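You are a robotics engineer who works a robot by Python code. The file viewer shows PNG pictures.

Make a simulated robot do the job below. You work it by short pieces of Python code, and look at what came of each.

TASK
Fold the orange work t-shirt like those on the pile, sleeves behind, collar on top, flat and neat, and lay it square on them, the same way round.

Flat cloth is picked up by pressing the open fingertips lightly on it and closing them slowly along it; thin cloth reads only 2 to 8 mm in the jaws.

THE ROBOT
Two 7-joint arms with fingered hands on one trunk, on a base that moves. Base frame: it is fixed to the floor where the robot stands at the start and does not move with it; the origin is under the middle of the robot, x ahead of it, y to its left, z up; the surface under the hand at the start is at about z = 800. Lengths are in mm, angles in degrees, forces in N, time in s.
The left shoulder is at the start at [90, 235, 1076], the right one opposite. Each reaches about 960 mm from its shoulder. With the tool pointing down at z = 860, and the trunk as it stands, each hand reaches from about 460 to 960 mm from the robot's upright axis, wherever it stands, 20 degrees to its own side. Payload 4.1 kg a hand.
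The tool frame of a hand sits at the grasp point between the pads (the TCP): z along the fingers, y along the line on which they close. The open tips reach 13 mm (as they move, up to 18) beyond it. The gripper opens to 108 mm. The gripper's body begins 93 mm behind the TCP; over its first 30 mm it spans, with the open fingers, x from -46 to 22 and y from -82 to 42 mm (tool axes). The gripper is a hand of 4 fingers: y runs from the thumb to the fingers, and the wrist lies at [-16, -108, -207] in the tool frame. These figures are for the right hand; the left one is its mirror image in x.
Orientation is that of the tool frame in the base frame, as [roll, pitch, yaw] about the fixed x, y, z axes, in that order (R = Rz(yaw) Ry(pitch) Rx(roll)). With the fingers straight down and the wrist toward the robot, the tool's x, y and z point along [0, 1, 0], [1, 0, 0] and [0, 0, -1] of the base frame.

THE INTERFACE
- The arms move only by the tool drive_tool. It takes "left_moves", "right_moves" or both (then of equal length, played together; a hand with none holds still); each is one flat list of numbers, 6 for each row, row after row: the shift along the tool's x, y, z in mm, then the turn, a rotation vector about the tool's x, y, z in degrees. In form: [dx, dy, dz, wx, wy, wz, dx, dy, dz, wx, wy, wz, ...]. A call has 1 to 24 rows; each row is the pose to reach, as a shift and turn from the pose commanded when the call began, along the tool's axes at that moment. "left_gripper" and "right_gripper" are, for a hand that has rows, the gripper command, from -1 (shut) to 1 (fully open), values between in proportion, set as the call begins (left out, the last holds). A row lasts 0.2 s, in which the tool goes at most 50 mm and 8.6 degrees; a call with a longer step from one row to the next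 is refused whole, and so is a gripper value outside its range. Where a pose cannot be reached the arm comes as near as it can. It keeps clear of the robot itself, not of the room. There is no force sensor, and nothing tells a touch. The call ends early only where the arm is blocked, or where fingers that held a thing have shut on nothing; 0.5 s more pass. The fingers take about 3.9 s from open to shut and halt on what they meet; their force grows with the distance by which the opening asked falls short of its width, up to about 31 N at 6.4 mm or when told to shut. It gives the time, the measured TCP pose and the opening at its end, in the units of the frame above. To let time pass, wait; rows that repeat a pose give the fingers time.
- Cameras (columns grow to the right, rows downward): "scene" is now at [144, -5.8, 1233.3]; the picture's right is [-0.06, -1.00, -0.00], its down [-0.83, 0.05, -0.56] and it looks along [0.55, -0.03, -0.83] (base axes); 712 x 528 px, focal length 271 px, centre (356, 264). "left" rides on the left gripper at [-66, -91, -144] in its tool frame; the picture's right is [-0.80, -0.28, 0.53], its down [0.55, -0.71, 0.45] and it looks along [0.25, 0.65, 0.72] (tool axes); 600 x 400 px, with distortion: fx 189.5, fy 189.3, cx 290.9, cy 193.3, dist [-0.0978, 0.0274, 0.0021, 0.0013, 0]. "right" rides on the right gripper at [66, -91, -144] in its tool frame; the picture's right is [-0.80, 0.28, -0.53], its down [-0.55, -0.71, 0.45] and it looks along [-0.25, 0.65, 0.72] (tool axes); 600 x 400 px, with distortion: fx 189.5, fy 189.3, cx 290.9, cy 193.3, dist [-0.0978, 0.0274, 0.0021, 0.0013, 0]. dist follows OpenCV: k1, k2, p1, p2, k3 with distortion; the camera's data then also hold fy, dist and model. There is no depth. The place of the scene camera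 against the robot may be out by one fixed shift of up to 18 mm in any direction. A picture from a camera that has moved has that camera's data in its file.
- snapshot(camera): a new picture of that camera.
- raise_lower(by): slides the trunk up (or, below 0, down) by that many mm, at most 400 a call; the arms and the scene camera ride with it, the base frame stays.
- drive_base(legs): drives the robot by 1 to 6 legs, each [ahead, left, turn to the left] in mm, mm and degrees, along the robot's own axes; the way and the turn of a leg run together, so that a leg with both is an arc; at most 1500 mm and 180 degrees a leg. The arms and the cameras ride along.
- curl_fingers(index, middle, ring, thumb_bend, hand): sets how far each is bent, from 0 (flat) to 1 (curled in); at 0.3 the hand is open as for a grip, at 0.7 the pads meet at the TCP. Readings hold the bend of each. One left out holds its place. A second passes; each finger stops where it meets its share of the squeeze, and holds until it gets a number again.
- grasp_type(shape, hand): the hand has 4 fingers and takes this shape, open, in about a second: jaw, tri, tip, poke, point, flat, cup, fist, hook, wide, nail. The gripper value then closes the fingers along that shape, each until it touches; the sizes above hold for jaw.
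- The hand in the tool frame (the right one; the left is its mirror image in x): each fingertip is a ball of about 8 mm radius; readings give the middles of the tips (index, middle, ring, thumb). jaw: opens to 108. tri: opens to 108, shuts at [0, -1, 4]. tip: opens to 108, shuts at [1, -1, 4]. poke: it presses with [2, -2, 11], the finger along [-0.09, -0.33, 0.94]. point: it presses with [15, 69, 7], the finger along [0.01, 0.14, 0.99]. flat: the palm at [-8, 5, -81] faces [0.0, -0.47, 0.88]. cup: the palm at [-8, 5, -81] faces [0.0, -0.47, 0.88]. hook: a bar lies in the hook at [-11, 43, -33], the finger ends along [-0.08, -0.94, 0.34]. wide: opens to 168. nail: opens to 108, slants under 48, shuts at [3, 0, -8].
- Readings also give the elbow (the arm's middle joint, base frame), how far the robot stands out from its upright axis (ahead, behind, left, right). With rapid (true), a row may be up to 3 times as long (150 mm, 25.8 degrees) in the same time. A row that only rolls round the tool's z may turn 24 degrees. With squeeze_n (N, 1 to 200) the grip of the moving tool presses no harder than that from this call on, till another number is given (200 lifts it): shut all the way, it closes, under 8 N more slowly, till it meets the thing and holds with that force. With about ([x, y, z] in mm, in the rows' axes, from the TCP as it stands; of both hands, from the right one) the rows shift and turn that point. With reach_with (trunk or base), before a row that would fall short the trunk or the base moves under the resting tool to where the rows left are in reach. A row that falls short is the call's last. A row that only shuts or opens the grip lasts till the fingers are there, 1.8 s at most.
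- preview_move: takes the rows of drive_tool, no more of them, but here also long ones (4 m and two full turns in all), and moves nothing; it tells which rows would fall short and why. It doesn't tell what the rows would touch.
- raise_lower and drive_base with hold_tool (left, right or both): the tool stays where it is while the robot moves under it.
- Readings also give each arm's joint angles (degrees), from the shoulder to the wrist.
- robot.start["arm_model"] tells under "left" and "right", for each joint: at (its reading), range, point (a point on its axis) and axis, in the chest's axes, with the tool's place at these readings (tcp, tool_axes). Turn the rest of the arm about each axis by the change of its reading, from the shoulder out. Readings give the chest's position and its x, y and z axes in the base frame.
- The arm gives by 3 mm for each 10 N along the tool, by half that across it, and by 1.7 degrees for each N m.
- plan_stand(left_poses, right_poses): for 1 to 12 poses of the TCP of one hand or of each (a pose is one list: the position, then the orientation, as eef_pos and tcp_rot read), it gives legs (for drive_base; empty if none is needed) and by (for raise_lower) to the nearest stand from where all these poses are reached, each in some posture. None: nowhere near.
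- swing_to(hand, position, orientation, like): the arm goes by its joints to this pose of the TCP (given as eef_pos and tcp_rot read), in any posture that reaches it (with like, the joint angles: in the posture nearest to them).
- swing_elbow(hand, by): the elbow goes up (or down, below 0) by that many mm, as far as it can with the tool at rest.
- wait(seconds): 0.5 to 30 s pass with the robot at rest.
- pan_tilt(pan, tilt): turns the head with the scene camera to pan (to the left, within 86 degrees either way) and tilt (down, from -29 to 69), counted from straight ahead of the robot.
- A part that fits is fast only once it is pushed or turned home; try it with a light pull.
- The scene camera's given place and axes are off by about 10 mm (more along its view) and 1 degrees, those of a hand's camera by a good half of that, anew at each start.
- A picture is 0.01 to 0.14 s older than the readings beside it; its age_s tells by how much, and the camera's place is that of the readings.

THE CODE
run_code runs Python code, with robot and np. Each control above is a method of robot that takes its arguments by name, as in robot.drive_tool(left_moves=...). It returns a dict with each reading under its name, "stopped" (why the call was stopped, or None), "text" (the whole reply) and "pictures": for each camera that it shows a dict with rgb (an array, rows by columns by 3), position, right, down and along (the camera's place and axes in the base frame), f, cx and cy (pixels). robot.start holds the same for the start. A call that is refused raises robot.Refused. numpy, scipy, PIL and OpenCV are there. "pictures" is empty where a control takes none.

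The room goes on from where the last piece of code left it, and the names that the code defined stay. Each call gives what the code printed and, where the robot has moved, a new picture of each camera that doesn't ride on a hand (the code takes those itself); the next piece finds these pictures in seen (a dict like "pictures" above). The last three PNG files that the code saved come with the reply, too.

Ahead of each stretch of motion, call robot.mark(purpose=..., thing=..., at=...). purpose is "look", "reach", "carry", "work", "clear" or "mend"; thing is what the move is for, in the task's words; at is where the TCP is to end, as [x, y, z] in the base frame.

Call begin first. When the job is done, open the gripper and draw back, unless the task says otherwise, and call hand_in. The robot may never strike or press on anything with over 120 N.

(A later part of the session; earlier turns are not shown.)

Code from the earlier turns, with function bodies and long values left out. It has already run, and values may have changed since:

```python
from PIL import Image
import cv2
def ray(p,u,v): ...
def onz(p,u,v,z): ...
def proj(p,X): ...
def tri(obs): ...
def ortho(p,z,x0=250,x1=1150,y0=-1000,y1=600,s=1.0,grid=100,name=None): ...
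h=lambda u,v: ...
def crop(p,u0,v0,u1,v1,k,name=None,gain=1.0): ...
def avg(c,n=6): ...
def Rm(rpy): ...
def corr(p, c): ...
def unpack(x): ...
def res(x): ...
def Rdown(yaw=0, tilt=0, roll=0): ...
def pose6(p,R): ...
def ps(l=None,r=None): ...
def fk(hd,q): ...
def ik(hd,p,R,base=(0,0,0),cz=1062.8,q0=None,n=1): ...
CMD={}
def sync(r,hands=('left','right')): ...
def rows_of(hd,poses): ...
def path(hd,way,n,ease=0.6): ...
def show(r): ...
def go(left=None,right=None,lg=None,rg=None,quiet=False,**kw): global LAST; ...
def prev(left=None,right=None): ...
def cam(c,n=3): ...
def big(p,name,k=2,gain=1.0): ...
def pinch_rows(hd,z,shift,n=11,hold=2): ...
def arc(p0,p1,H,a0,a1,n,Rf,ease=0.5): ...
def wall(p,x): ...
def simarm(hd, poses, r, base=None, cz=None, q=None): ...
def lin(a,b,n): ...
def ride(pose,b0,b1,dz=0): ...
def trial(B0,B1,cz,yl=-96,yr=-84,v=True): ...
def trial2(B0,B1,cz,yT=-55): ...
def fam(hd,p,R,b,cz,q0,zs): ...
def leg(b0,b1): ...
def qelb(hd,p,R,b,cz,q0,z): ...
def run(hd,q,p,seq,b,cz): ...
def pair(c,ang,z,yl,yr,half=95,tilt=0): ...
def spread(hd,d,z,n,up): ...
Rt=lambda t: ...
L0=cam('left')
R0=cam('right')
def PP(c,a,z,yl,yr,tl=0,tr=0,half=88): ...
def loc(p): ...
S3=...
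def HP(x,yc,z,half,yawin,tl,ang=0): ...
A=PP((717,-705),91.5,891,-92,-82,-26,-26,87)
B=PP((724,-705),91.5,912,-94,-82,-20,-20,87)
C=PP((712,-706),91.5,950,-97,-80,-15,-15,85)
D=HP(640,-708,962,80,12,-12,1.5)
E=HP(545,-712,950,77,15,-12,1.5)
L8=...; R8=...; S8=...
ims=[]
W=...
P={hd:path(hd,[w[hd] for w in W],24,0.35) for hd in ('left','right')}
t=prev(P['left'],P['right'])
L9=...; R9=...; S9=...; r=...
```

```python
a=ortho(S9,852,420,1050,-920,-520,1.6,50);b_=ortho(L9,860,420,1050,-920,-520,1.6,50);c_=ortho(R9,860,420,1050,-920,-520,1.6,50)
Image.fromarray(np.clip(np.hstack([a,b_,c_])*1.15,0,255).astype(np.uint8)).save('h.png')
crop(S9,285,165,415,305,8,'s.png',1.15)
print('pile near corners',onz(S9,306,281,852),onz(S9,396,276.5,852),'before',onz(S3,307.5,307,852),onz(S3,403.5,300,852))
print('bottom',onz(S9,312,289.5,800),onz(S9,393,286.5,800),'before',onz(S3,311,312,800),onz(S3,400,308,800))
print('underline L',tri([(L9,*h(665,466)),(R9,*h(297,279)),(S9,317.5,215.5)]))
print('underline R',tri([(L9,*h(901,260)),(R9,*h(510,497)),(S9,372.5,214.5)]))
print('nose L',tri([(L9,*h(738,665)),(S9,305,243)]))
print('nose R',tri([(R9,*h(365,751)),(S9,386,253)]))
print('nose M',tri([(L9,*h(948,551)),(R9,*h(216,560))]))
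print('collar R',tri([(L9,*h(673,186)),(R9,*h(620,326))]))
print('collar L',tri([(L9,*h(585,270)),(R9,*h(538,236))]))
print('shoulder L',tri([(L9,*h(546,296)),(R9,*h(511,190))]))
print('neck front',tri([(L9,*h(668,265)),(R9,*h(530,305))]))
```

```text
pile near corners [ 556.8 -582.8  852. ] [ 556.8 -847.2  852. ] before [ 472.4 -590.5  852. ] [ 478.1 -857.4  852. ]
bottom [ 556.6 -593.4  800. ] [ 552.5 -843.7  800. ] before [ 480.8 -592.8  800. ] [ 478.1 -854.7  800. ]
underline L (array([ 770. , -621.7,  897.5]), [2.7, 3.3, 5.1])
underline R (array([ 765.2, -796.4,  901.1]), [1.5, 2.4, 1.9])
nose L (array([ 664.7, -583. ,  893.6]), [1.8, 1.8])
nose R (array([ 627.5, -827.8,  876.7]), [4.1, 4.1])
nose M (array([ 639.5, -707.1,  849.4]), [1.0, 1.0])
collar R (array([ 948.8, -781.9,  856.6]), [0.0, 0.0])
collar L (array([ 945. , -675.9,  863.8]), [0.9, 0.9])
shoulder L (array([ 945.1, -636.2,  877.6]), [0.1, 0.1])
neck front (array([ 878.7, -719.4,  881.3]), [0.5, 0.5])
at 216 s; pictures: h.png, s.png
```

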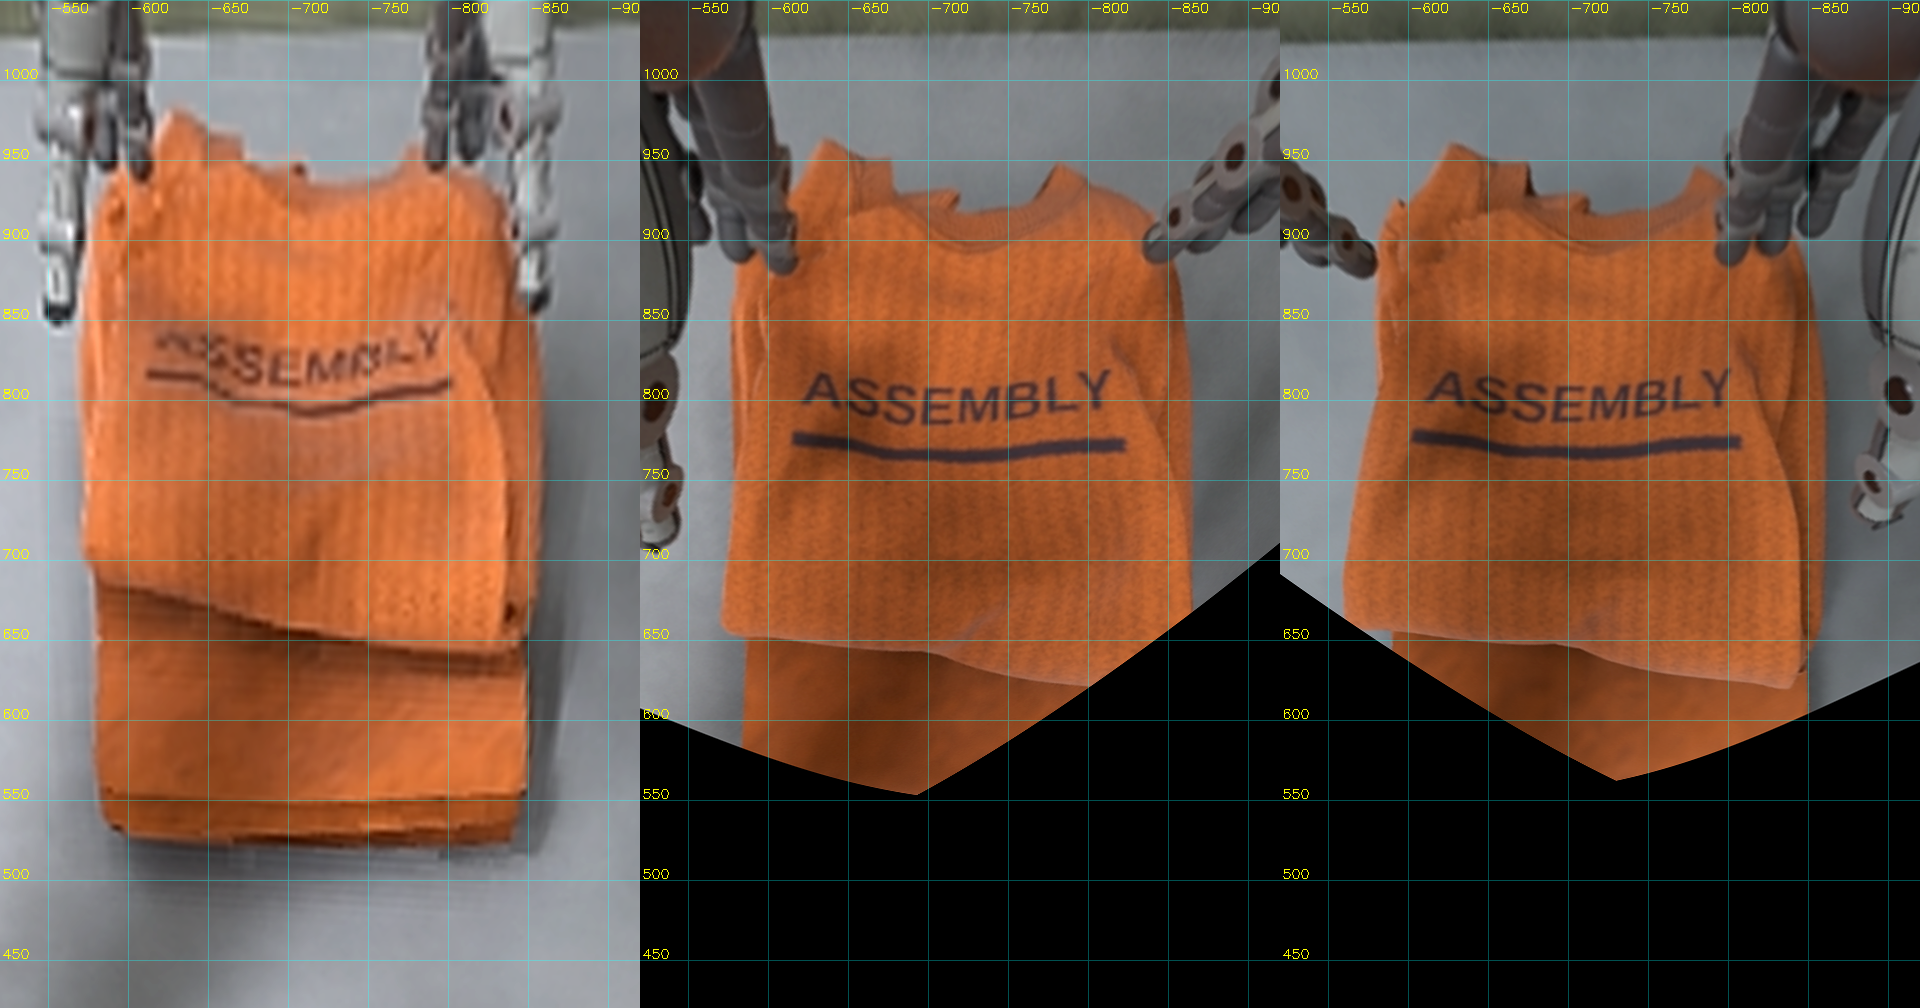

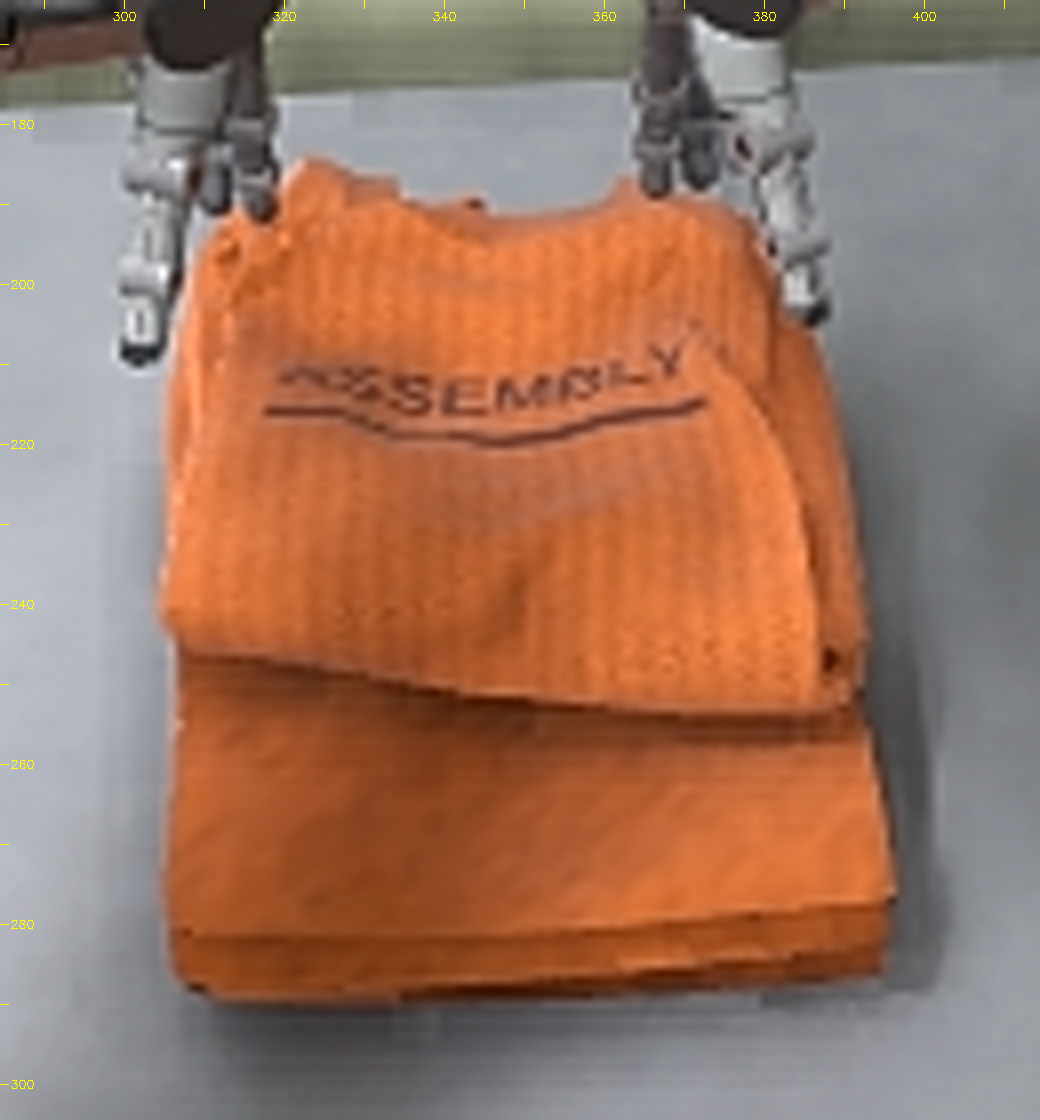

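```python
L9=cam('left',8);R9=cam('right',8)
crop(L9,255,65,435,245,6,'l.png',1.25);crop(R9,160,70,340,250,6,'r.png',1.2)
crop(R9,120,240,330,400,5,'s.png',1.3);
```

```text
at 216 s; pictures: l.png, r.png, s.png
```

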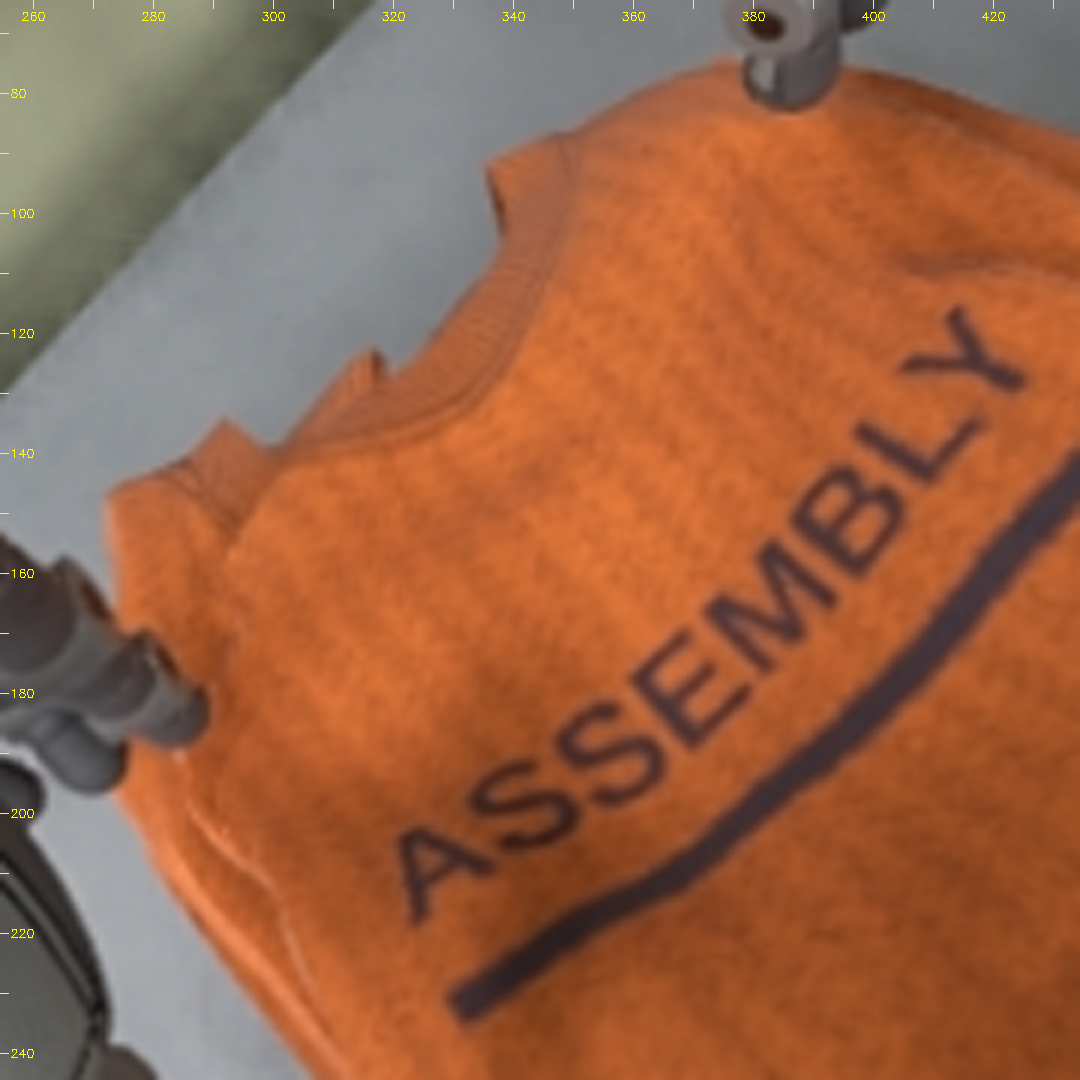

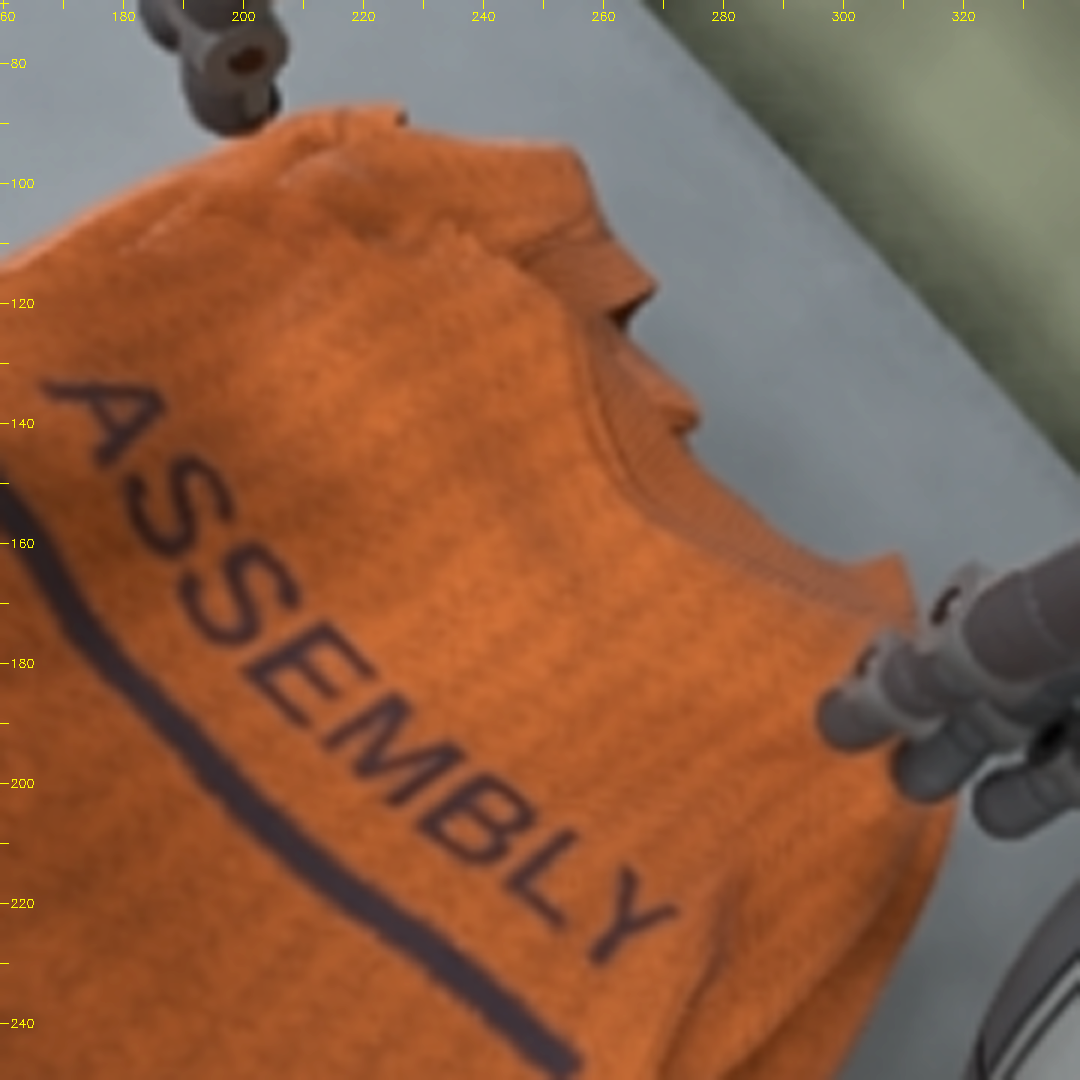

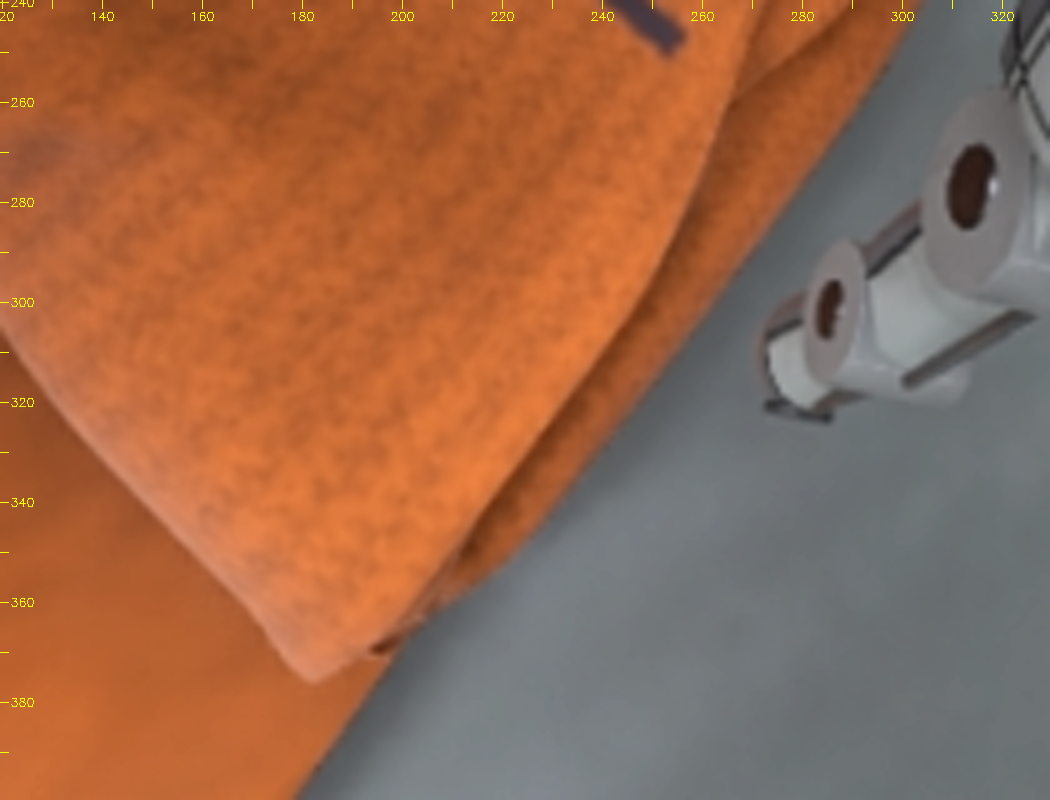

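```python
from scipy.ndimage import gaussian_filter,uniform_filter,median_filter
def hmap(A,B,x0,x1,y0,y1,zs,s=1.0,win=21,name=None,lo=845,hi=915,dxs=(0,)):
    def prep(p):
        g=np.log(p['rgb'].astype(np.float32)[...,0]+p['rgb'][...,1]+5)
        return (gaussian_filter(g,0.6)-gaussian_filter(g,2.5)).astype(np.float32)
    ga,gb=prep(A),prep(B)
    xs=np.arange(x1,x0,-1/s);ys=np.arange(y1,y0,-1/s);Y,X=np.meshgrid(ys,xs)
    sc=[]
    for z in zs:
        Pn=np.stack([X,Y,np.full_like(X,z)],-1)
        ua=proj(A,Pn).astype(np.float32);a=cv2.remap(ga,ua[...,0],ua[...,1],cv2.INTER_LINEAR);best=None
        for dx in dxs:
            ub=proj(B,Pn+[dx,0,0]).astype(np.float32);b=cv2.remap(gb,ub[...,0],ub[...,1],cv2.INTER_LINEAR)
            a_=np.clip(a,-.04,.04);b_=np.clip(b,-.04,.04)
            n=uniform_filter(a_*b_,win)/np.sqrt(np.maximum(uniform_filter(a_*a_,win)*uniform_filter(b_*b_,win),0)+1e-12)
            best=n if best is None else np.maximum(best,n)
        sc.append(best)
    sc=np.array(sc);Z=np.array(zs)[sc.argmax(0)].astype(float);Cf=sc.max(0);Z=median_filter(Z,7)
    im=cv2.applyColorMap(np.clip((Z-lo)/(hi-lo)*255,0,255).astype(np.uint8),cv2.COLORMAP_JET)[...,::-1].copy();im[Cf<0.45]=0
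    k=2;im=cv2.resize(im,None,fx=k/s,fy=k/s,interpolation=cv2.INTER_NEAREST)
    for x in range(int(np.ceil(x0/25))*25,int(x1),25):
        for y in range(int(np.ceil(y0/25))*25,int(y1),25):
            i,j=int((x1-x)*s),int((y1-y)*s)
            if 0<=i<Z.shape[0] and 0<=j<Z.shape[1] and Cf[i,j]>0.45: cv2.putText(im,str(int(Z[i,j])),(int((y1-y)*k)-14,int((x1-x)*k)+4),0,0.42,(0,0,0) if 0.2<(Z[i,j]-lo)/(hi-lo)<0.85 else (255,255,255),1)
    o=ortho(A,(lo+hi)/2,x0,x1,y0,y1,k,50)
    hh=min(o.shape[0],im.shape[0]);out=np.hstack([o[:hh],im[:hh]])
    if name: Image.fromarray(out).save(name)
    return Z,Cf
Z,Cf=hmap(L9,R9,560,980,-880,-540,np.arange(820,930,2),name='h.png',dxs=(0,1.5,3))
Z0,Cf0=hmap(L0,R0,540,860,-80,260,np.arange(790,880,2),name='o.png',lo=795,hi=865,dxs=(0,))
```

```text
at 216 s; pictures: h.png, o.png
```

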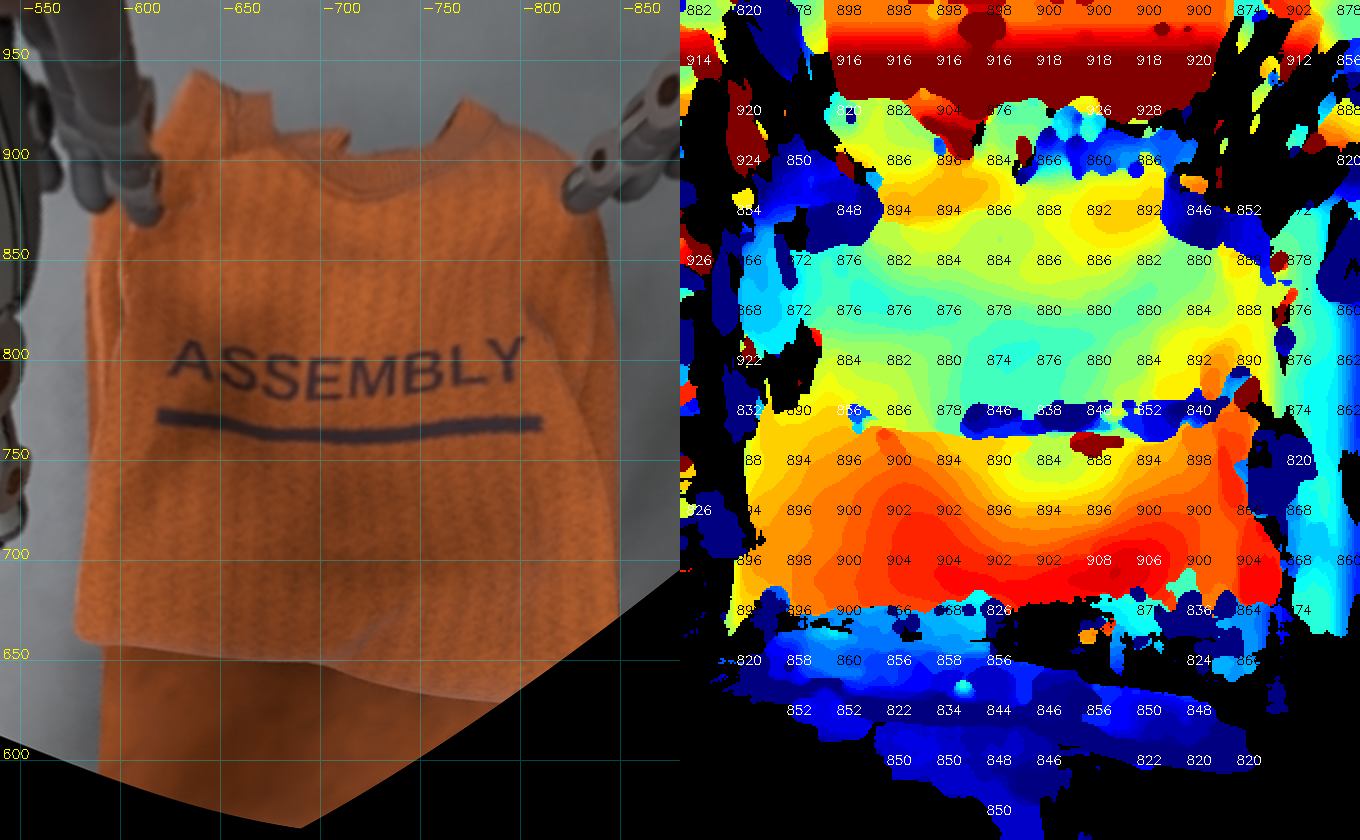

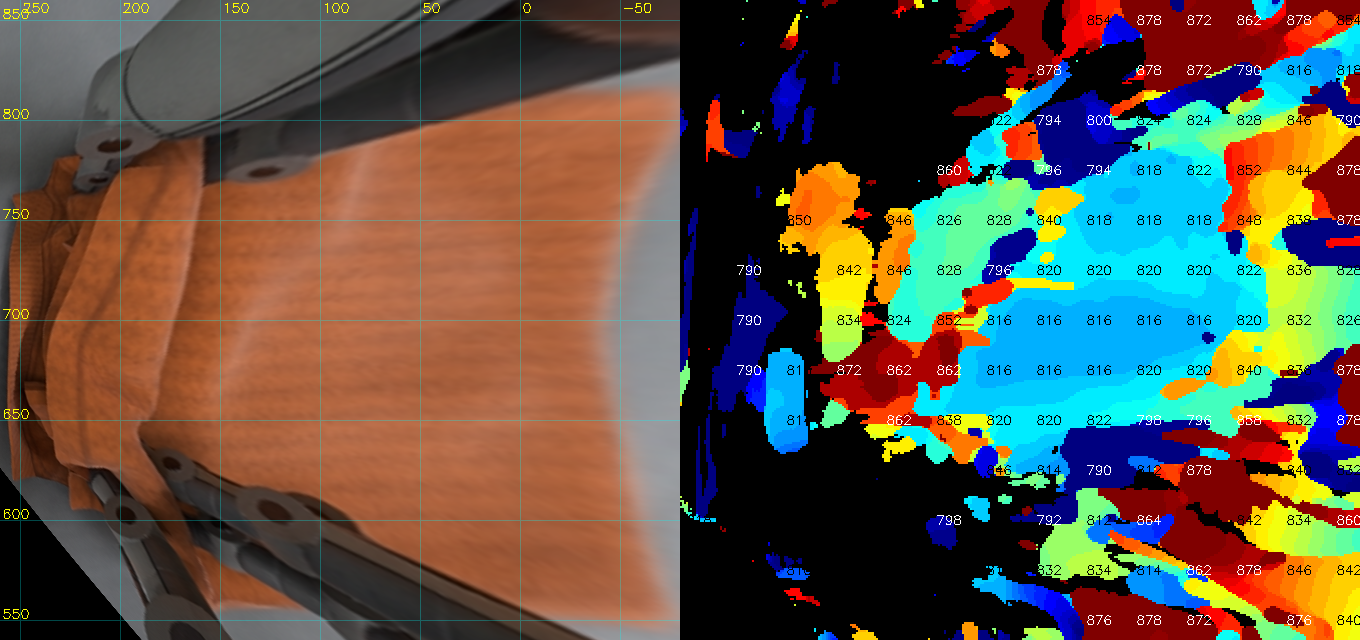

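```python
W=[HP(690,-710,968,97,8,-13,0),HP(565,-714,950,92,4,-10,0),HP(532,-715,905,90,3,-10,0),HP(529,-715,869,90,3,-10,0)]
P={hd:path(hd,[w[hd] for w in W],14,0.8) for hd in ('left','right')}
for hd in P:
    o=simarm(hd,P[hd],r);print(hd,o[-1][0],max(a[1] for a in o),o[-1][2],min(a[2][2] for a in o))
print(np.array([p[0]+p[1]@[-8.5,62,4.3] for p in P['left']]).round())
t=prev(P['left'],P['right'])
if 'every row is in reach' in t:
    robot.mark(purpose='mend',thing='pile of t-shirts',at=[float(v) for v in P['left'][-1][0]])
    r=go(P['left'],P['right'])
    L10=cam('left');R10=cam('right');S10=cam('scene',5)
    big(L10,'l.png',2,1.2);big(R10,'r.png',2,1.2)
```

```text
left [ 47.   37.7 -84.3 110.3  22.4 -75.1  90.2] 0.007118163046883993 [ 356.5 -287.5 1157.7] 1157.6778689201133
right [  74.3   40.8 -120.   112.1   23.8  -55.9  119.2] 0.024644063030826655 [  429.6 -1089.5  1303.8] 1303.8204538249045
[[ 830. -625.  945.]
 [ 816. -626.  946.]
 [ 796. -627.  948.]
 [ 773. -628.  949.]
 [ 746. -630.  950.]
 [ 715. -631.  949.]
 [ 682. -632.  947.]
 [ 651. -634.  942.]
 [ 627. -635.  936.]
 [ 606. -636.  920.]
 [ 593. -637.  896.]
 [ 590. -637.  877.]
 [ 589. -637.  863.]
 [ 589. -637.  854.]]
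every row is in reach
left fingertips at the last pose, as now bent (base frame): [[588.0, -636.0, 854.0], [591.0, -617.0, 854.0], [594.0, -599.0, 858.0], [470.0, -614.0, 877.0]]
right fingertips at the last pose, as now bent (base frame): [[588.0, -792.0, 854.0], [590.0, -811.0, 853.0], [592.0, -829.0, 857.0], [469.0, -814.0, 877.0]]
t 219.3 stopped None base [-3.2, -697.7, -0.2] chest [1.0, -696.8, 1356.4]
left [ 529.8 -624.4  872.6] err [0.8 0.6 3.6] [ 0.1 -1.3 -0.3] open 104.8 bend [0.31, 0.3, 0.3, 0.31] q [48.1, 38.4, -85.9, 111.9, 20.8, -75.5, 92.1] elbow [361.0, -284.0, 1162.0]
    tips tool [[-8.3, 60.3, 3.7], [10.4, 61.9, 2.2], [28.0, 63.0, -0.7], [7.2, -61.3, 2.3]] base [[588.3, -636.0, 859.8], [591.2, -617.5, 861.1], [593.7, -600.0, 863.9], [469.4, -613.7, 879.6]]
right [ 527.7 -804.3  872.6] err [-1.3  0.7  3.6] [ 0.1 -0.8  0.3] open 101.4 bend [0.31, 0.3, 0.3, 0.33] q [75.5, 41.1, -121.5, 113.9, 22.0, -56.6, 121.5] elbow [433.0, -1089.0, 1310.0]
    tips tool [[9.6, 60.9, 3.3], [-9.6, 62.8, 3.9], [-28.0, 62.7, -0.2], [-7.7, -60.6, 1.9]] base [[586.6, -791.3, 859.6], [589.5, -810.3, 858.7], [591.1, -828.7, 862.7], [468.1, -815.5, 880.4]]
at 220 s; pictures: scene, l.png, r.png
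```

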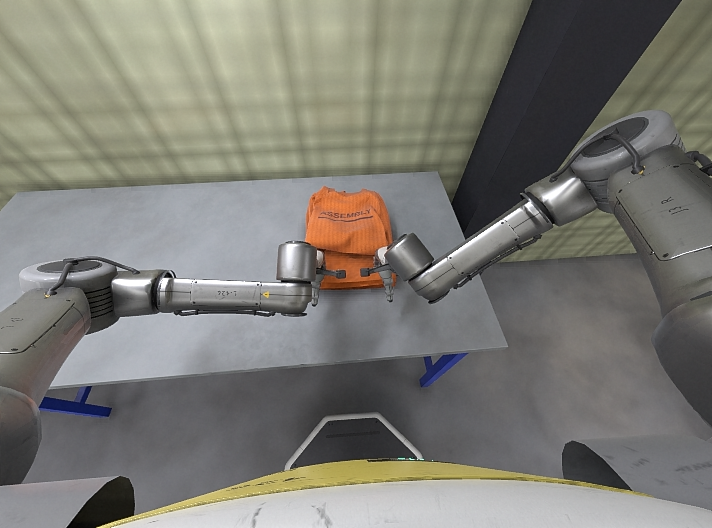

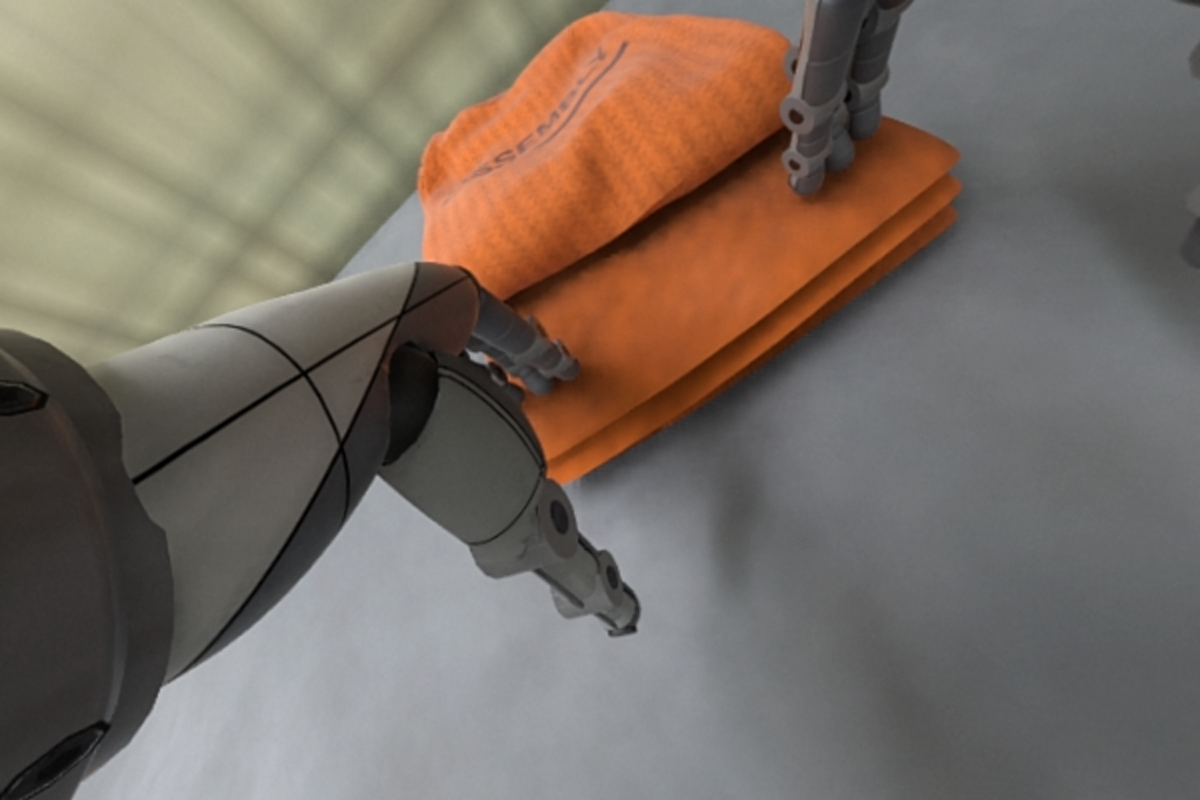

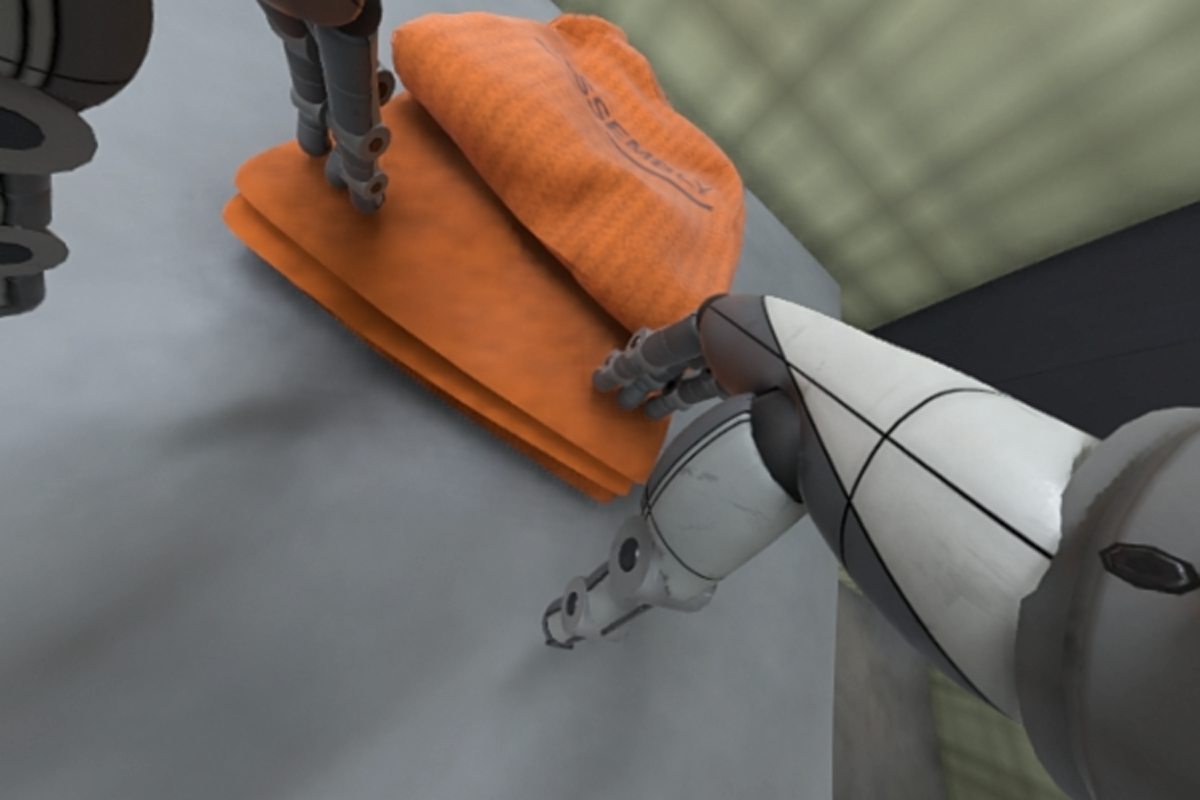

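```python
LP=path('left',[(CMD['left'][0]+[-83,-8,0],CMD['left'][1])],7,0.3);RP=path('right',[(CMD['right'][0]+[-79,-8,0],CMD['right'][1])],7,0.3)
t=prev(LP,RP)
if 'every row is in reach' in t:
    robot.mark(purpose='mend',thing='pile of t-shirts',at=[float(v) for v in LP[-1][0]])
    r=go(LP,RP)
    L11=cam('left');R11=cam('right');S11=cam('scene',5)
    a=ortho(S11,852,420,950,-920,-520,1.6,50);b_=ortho(L11,852,420,950,-920,-520,1.6,50);c_=ortho(R11,852,420,950,-920,-520,1.6,50)
    Image.fromarray(np.clip(np.hstack([a,b_,c_])*1.15,0,255).astype(np.uint8)).save('h.png')
    big(L11,'l.png',2,1.2);big(R11,'r.png',2,1.2)
```

```text
every row is in reach
left fingertips at the last pose, as now bent (base frame): [[505.0, -644.0, 854.0], [508.0, -625.0, 854.0], [511.0, -607.0, 858.0], [387.0, -622.0, 877.0]]
right fingertips at the last pose, as now bent (base frame): [[509.0, -800.0, 854.0], [510.0, -819.0, 854.0], [513.0, -837.0, 857.0], [390.0, -823.0, 877.0]]
t 222.6 stopped None base [-3.1, -697.7, -0.2] chest [3.1, -696.8, 1357.0]
left [ 446.8 -631.6  868.5] err [ 0.8  1.4 -0.5] [ 0.2 -0.1 -0.1] open 105.6 bend [0.31, 0.3, 0.3, 0.31] q [42.9, 38.1, -89.4, 121.8, 14.2, -84.3, 97.5] elbow [335.0, -278.0, 1137.0]
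    tips tool [[-8.3, 60.3, 3.7], [10.0, 61.3, 3.7], [28.0, 63.0, -0.7], [7.2, -61.3, 2.3]] base [[505.0, -643.0, 854.5], [507.0, -624.8, 854.4], [510.4, -607.0, 858.5], [386.5, -621.2, 876.8]]
right [ 449.8 -811.8  868.3] err [-0.2  1.2 -0.7] [0.3 0.1 0.3] open 102.3 bend [0.31, 0.3, 0.3, 0.33] q [71.5, 42.7, -123.9, 124.0, 14.4, -65.8, 126.9] elbow [420.0, -1106.0, 1289.0]
    tips tool [[9.6, 60.9, 3.3], [-9.6, 62.8, 3.9], [-28.0, 62.7, -0.2], [-7.7, -60.6, 1.9]] base [[508.5, -798.7, 854.4], [511.4, -817.8, 853.4], [513.1, -836.1, 857.4], [390.4, -823.0, 877.0]]
at 223 s; pictures: scene, h.png, l.png, r.png
```

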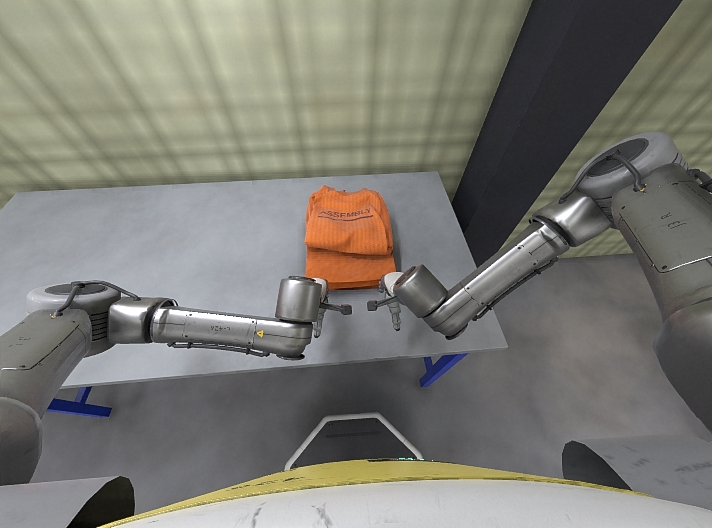

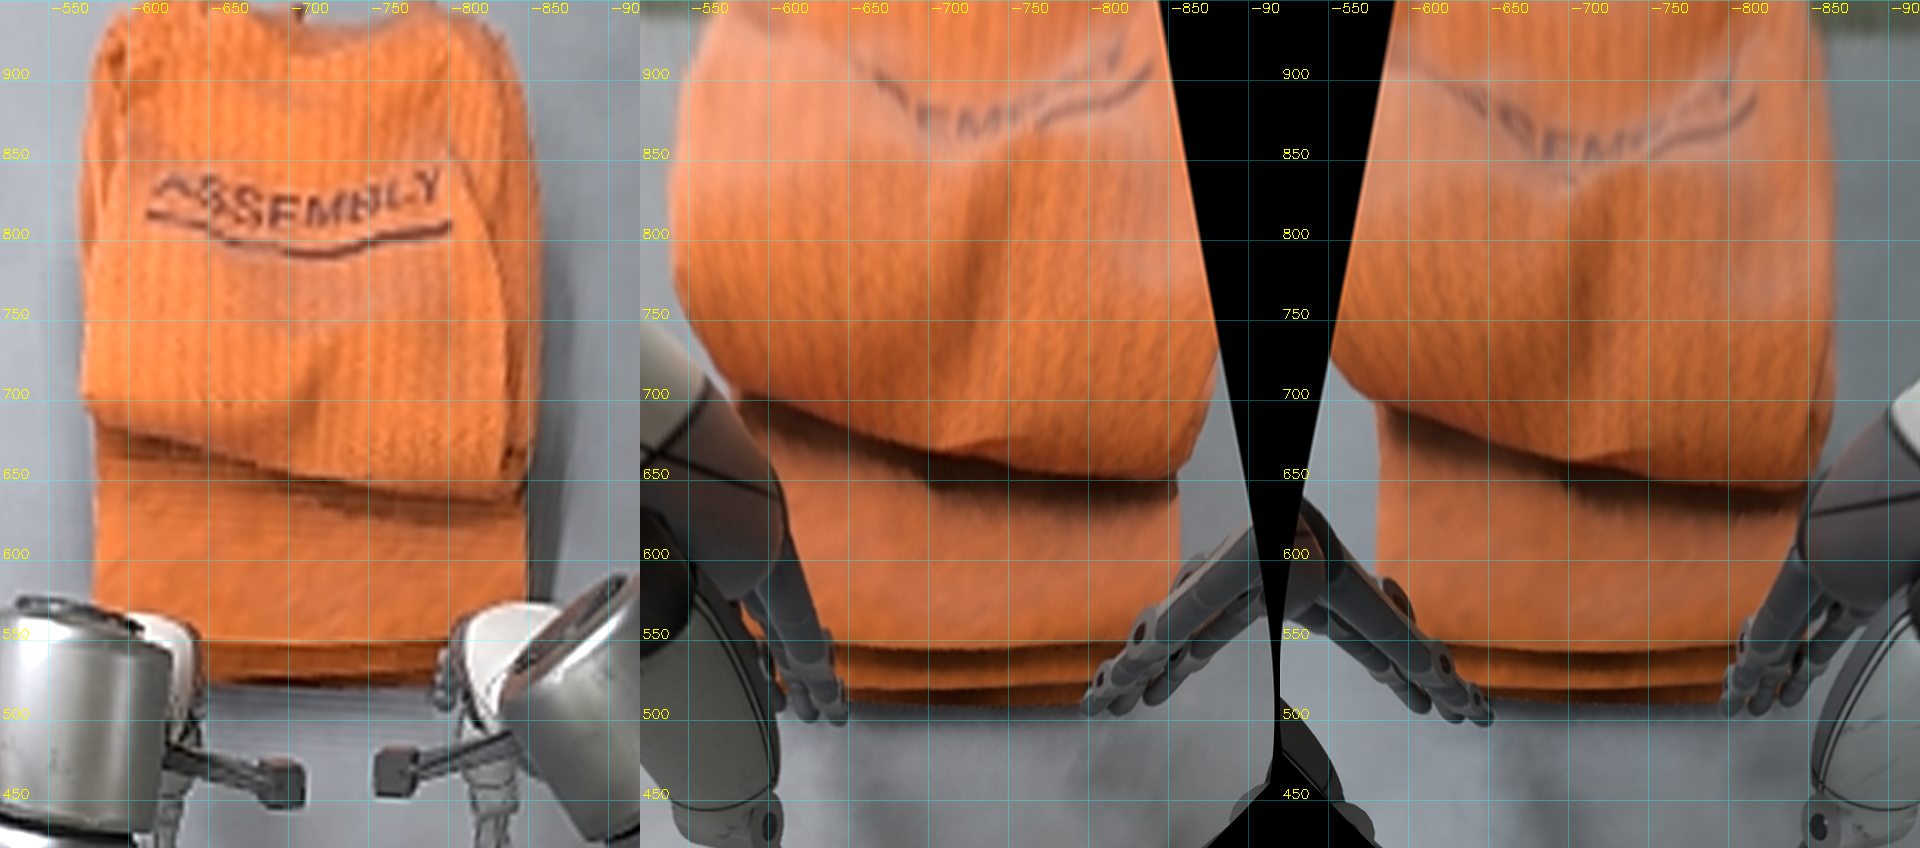

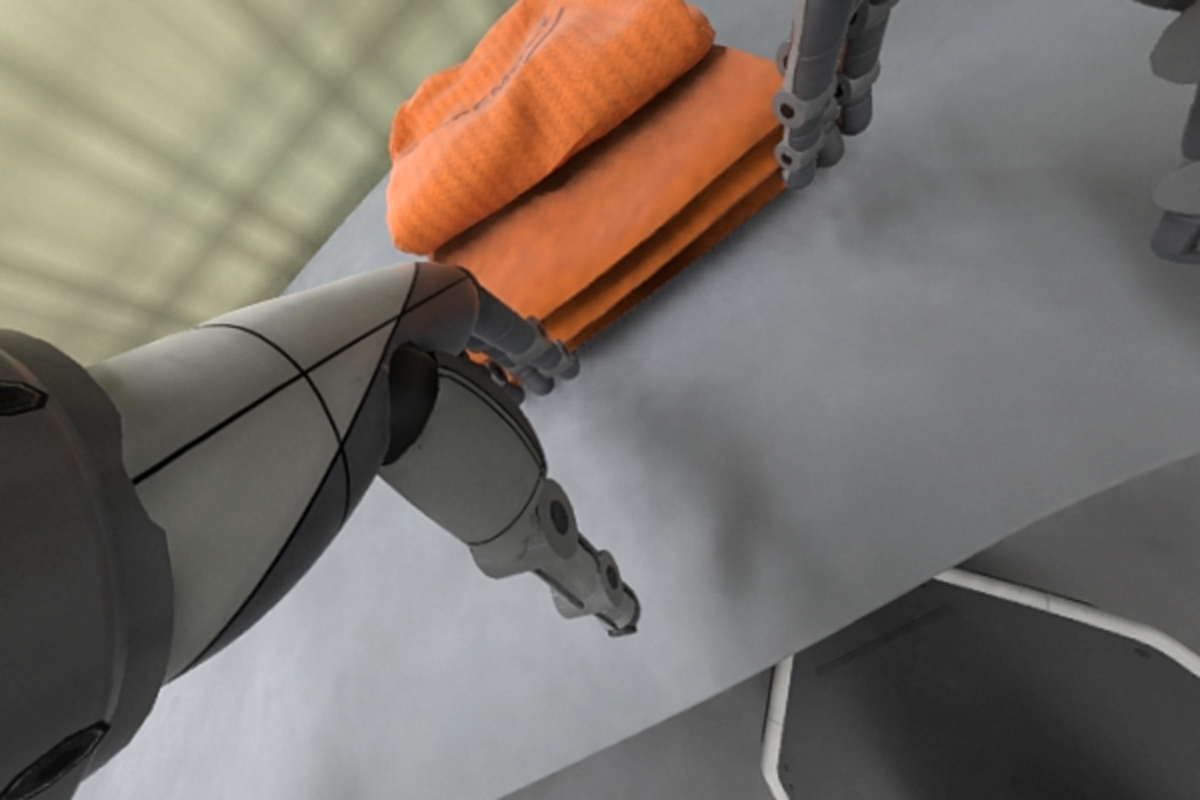

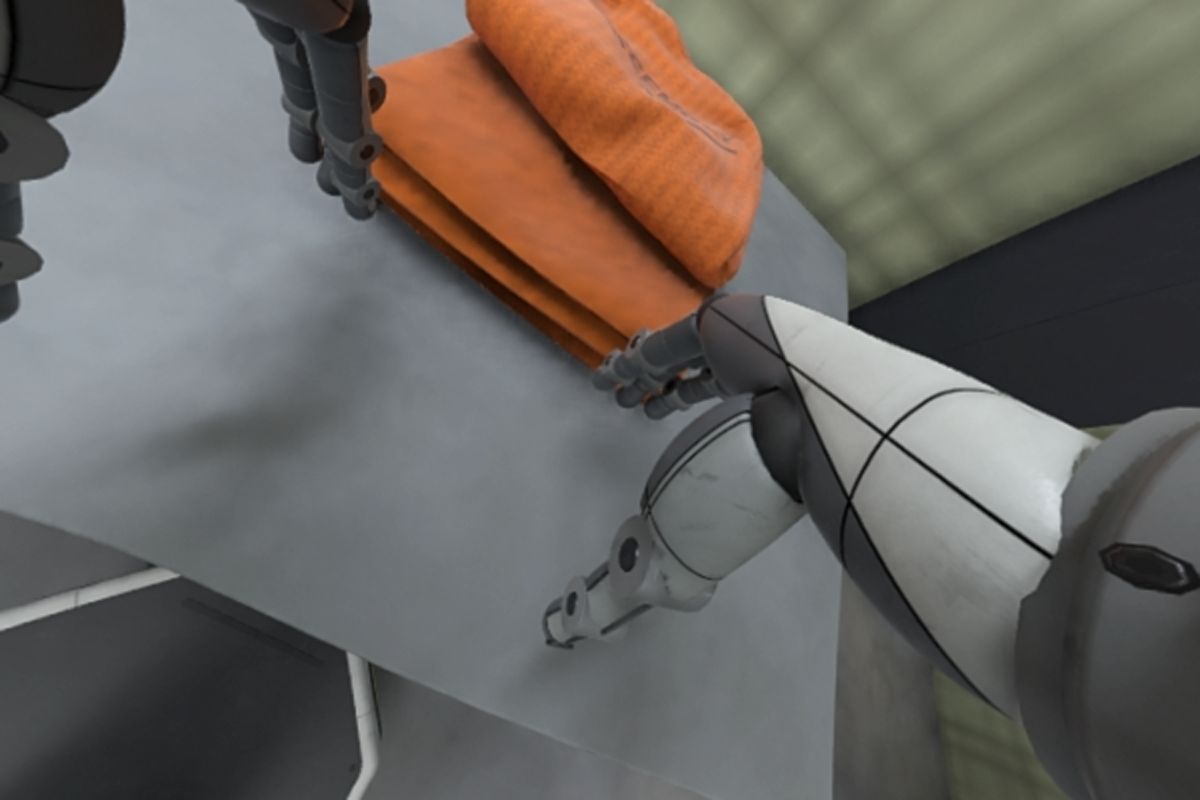

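```python
TIP={'left':np.array([-8.5,61,3.7]),'right':np.array([9,61,3.5])}
def byTip(hd,p,R,tip=None): return (np.array(p,float)-R@(TIP[hd] if tip is None else np.array(tip,float)),R)
print(Rdown(0,-10,10)[:,2],Rdown(0,-10,-10)[:,2])
sg=1 if Rdown(0,-10,10)[1,2]<0 else -1
RL=Rdown(0,-10,sg*10);RR=Rdown(0,-10,-sg*10)
WL=[byTip('left',(512,-590,843),Rdown(0,-10,sg*6)),byTip('left',(545,-552,824),RL),byTip('left',(586,-556,814),RL),byTip('left',(592,-573,814),RL)]
WR=[byTip('right',(514,-840,843),Rdown(0,-10,-sg*6)),byTip('right',(545,-875,824),RR),byTip('right',(586,-871,814),RR),byTip('right',(592,-854,814),RR)]
P={'left':path('left',WL,12,0.8),'right':path('right',WR,12,0.8)}
for hd in P:
    o=simarm(hd,P[hd],r);print(hd,o[-1][0],max(a[1] for a in o),o[-1][2],min(a[2][2] for a in o))
    print(np.array([p[0]+p[1]@TIP[hd] for p in P[hd]]).round())
t=prev(P['left'],P['right'])
if 'every row is in reach' in t:
    robot.mark(purpose='mend',thing='pile of t-shirts',at=[float(v) for v in P['left'][-1][0]])
    r=go(P['left'],P['right'])
    L12=cam('left');R12=cam('right');S12=cam('scene',5)
    big(L12,'l.png',2,1.2);big(R12,'r.png',2,1.2)
```

```text
[-0.2  0.2 -1. ] [-0.2 -0.2 -1. ]
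left [ 40.5  46.6 -84.1 106.8  17.9 -56.1  95.1] 0.00321662712720059 [ 311.4 -229.6 1159.3] 1139.1366354959791
[[ 505. -638.  854.]
 [ 506. -627.  852.]
 [ 508. -613.  849.]
 [ 510. -597.  845.]
 [ 516. -580.  840.]
 [ 527. -563.  832.]
 [ 542. -552.  825.]
 [ 559. -552.  820.]
 [ 578. -554.  815.]
 [ 587. -557.  814.]
 [ 591. -566.  814.]
 [ 592. -573.  814.]]
right [  65.8   48.9 -120.5  105.1    9.   -40.5  128.5] 0.0033996774193672673 [  388.1 -1149.9  1277. ] 1276.9575157493857
[[ 509. -806.  854.]
 [ 510. -816.  851.]
 [ 512. -828.  847.]
 [ 515. -842.  842.]
 [ 522. -857.  836.]
 [ 534. -870.  829.]
 [ 547. -875.  823.]
 [ 565. -874.  818.]
 [ 580. -872.  815.]
 [ 588. -869.  814.]
 [ 591. -860.  814.]
 [ 592. -854.  814.]]
every row is in reach
left fingertips at the last pose, as now bent (base frame): [[593.0, -572.0, 814.0], [593.0, -554.0, 811.0], [595.0, -535.0, 811.0], [473.0, -556.0, 834.0]]
right fingertips at the last pose, as now bent (base frame): [[592.0, -853.0, 813.0], [592.0, -872.0, 809.0], [593.0, -890.0, 810.0], [472.0, -869.0, 833.0]]
t 225.5 stopped None base [-3.2, -697.7, -0.2] chest [2.6, -696.8, 1356.1]
left [ 532.9 -561.9  826.8] err [0.6 2.1 0.1] [ 0.3 -0.2  0.2] open 105.6 bend [0.31, 0.3, 0.3, 0.31] q [40.7, 47.2, -84.5, 108.0, 16.9, -56.9, 96.1] elbow [312.0, -226.0, 1160.0]
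    tips tool [[-6.6, 58.8, 4.2], [10.0, 61.3, 3.7], [28.0, 63.0, -0.7], [7.2, -61.3, 2.3]] base [[590.4, -568.9, 813.9], [592.4, -552.4, 811.1], [594.2, -533.9, 812.1], [471.9, -555.4, 833.8]]
right [ 531.9 -864.4  825.8] err [-0.4 -0.9 -0.6] [-0.  -0.  -0.6] open 102.3 bend [0.32, 0.3, 0.3, 0.33] q [65.9, 49.6, -120.6, 106.4, 8.0, -41.8, 129.7] elbow [388.0, -1152.0, 1277.0]
    tips tool [[5.5, 58.7, 3.8], [-9.6, 62.8, 3.9], [-28.0, 62.7, -0.2], [-7.7, -60.6, 1.9]] base [[589.3, -858.9, 812.9], [592.7, -873.8, 809.5], [592.6, -892.6, 810.4], [471.6, -871.1, 833.1]]
at 226 s; pictures: scene, l.png, r.png
```

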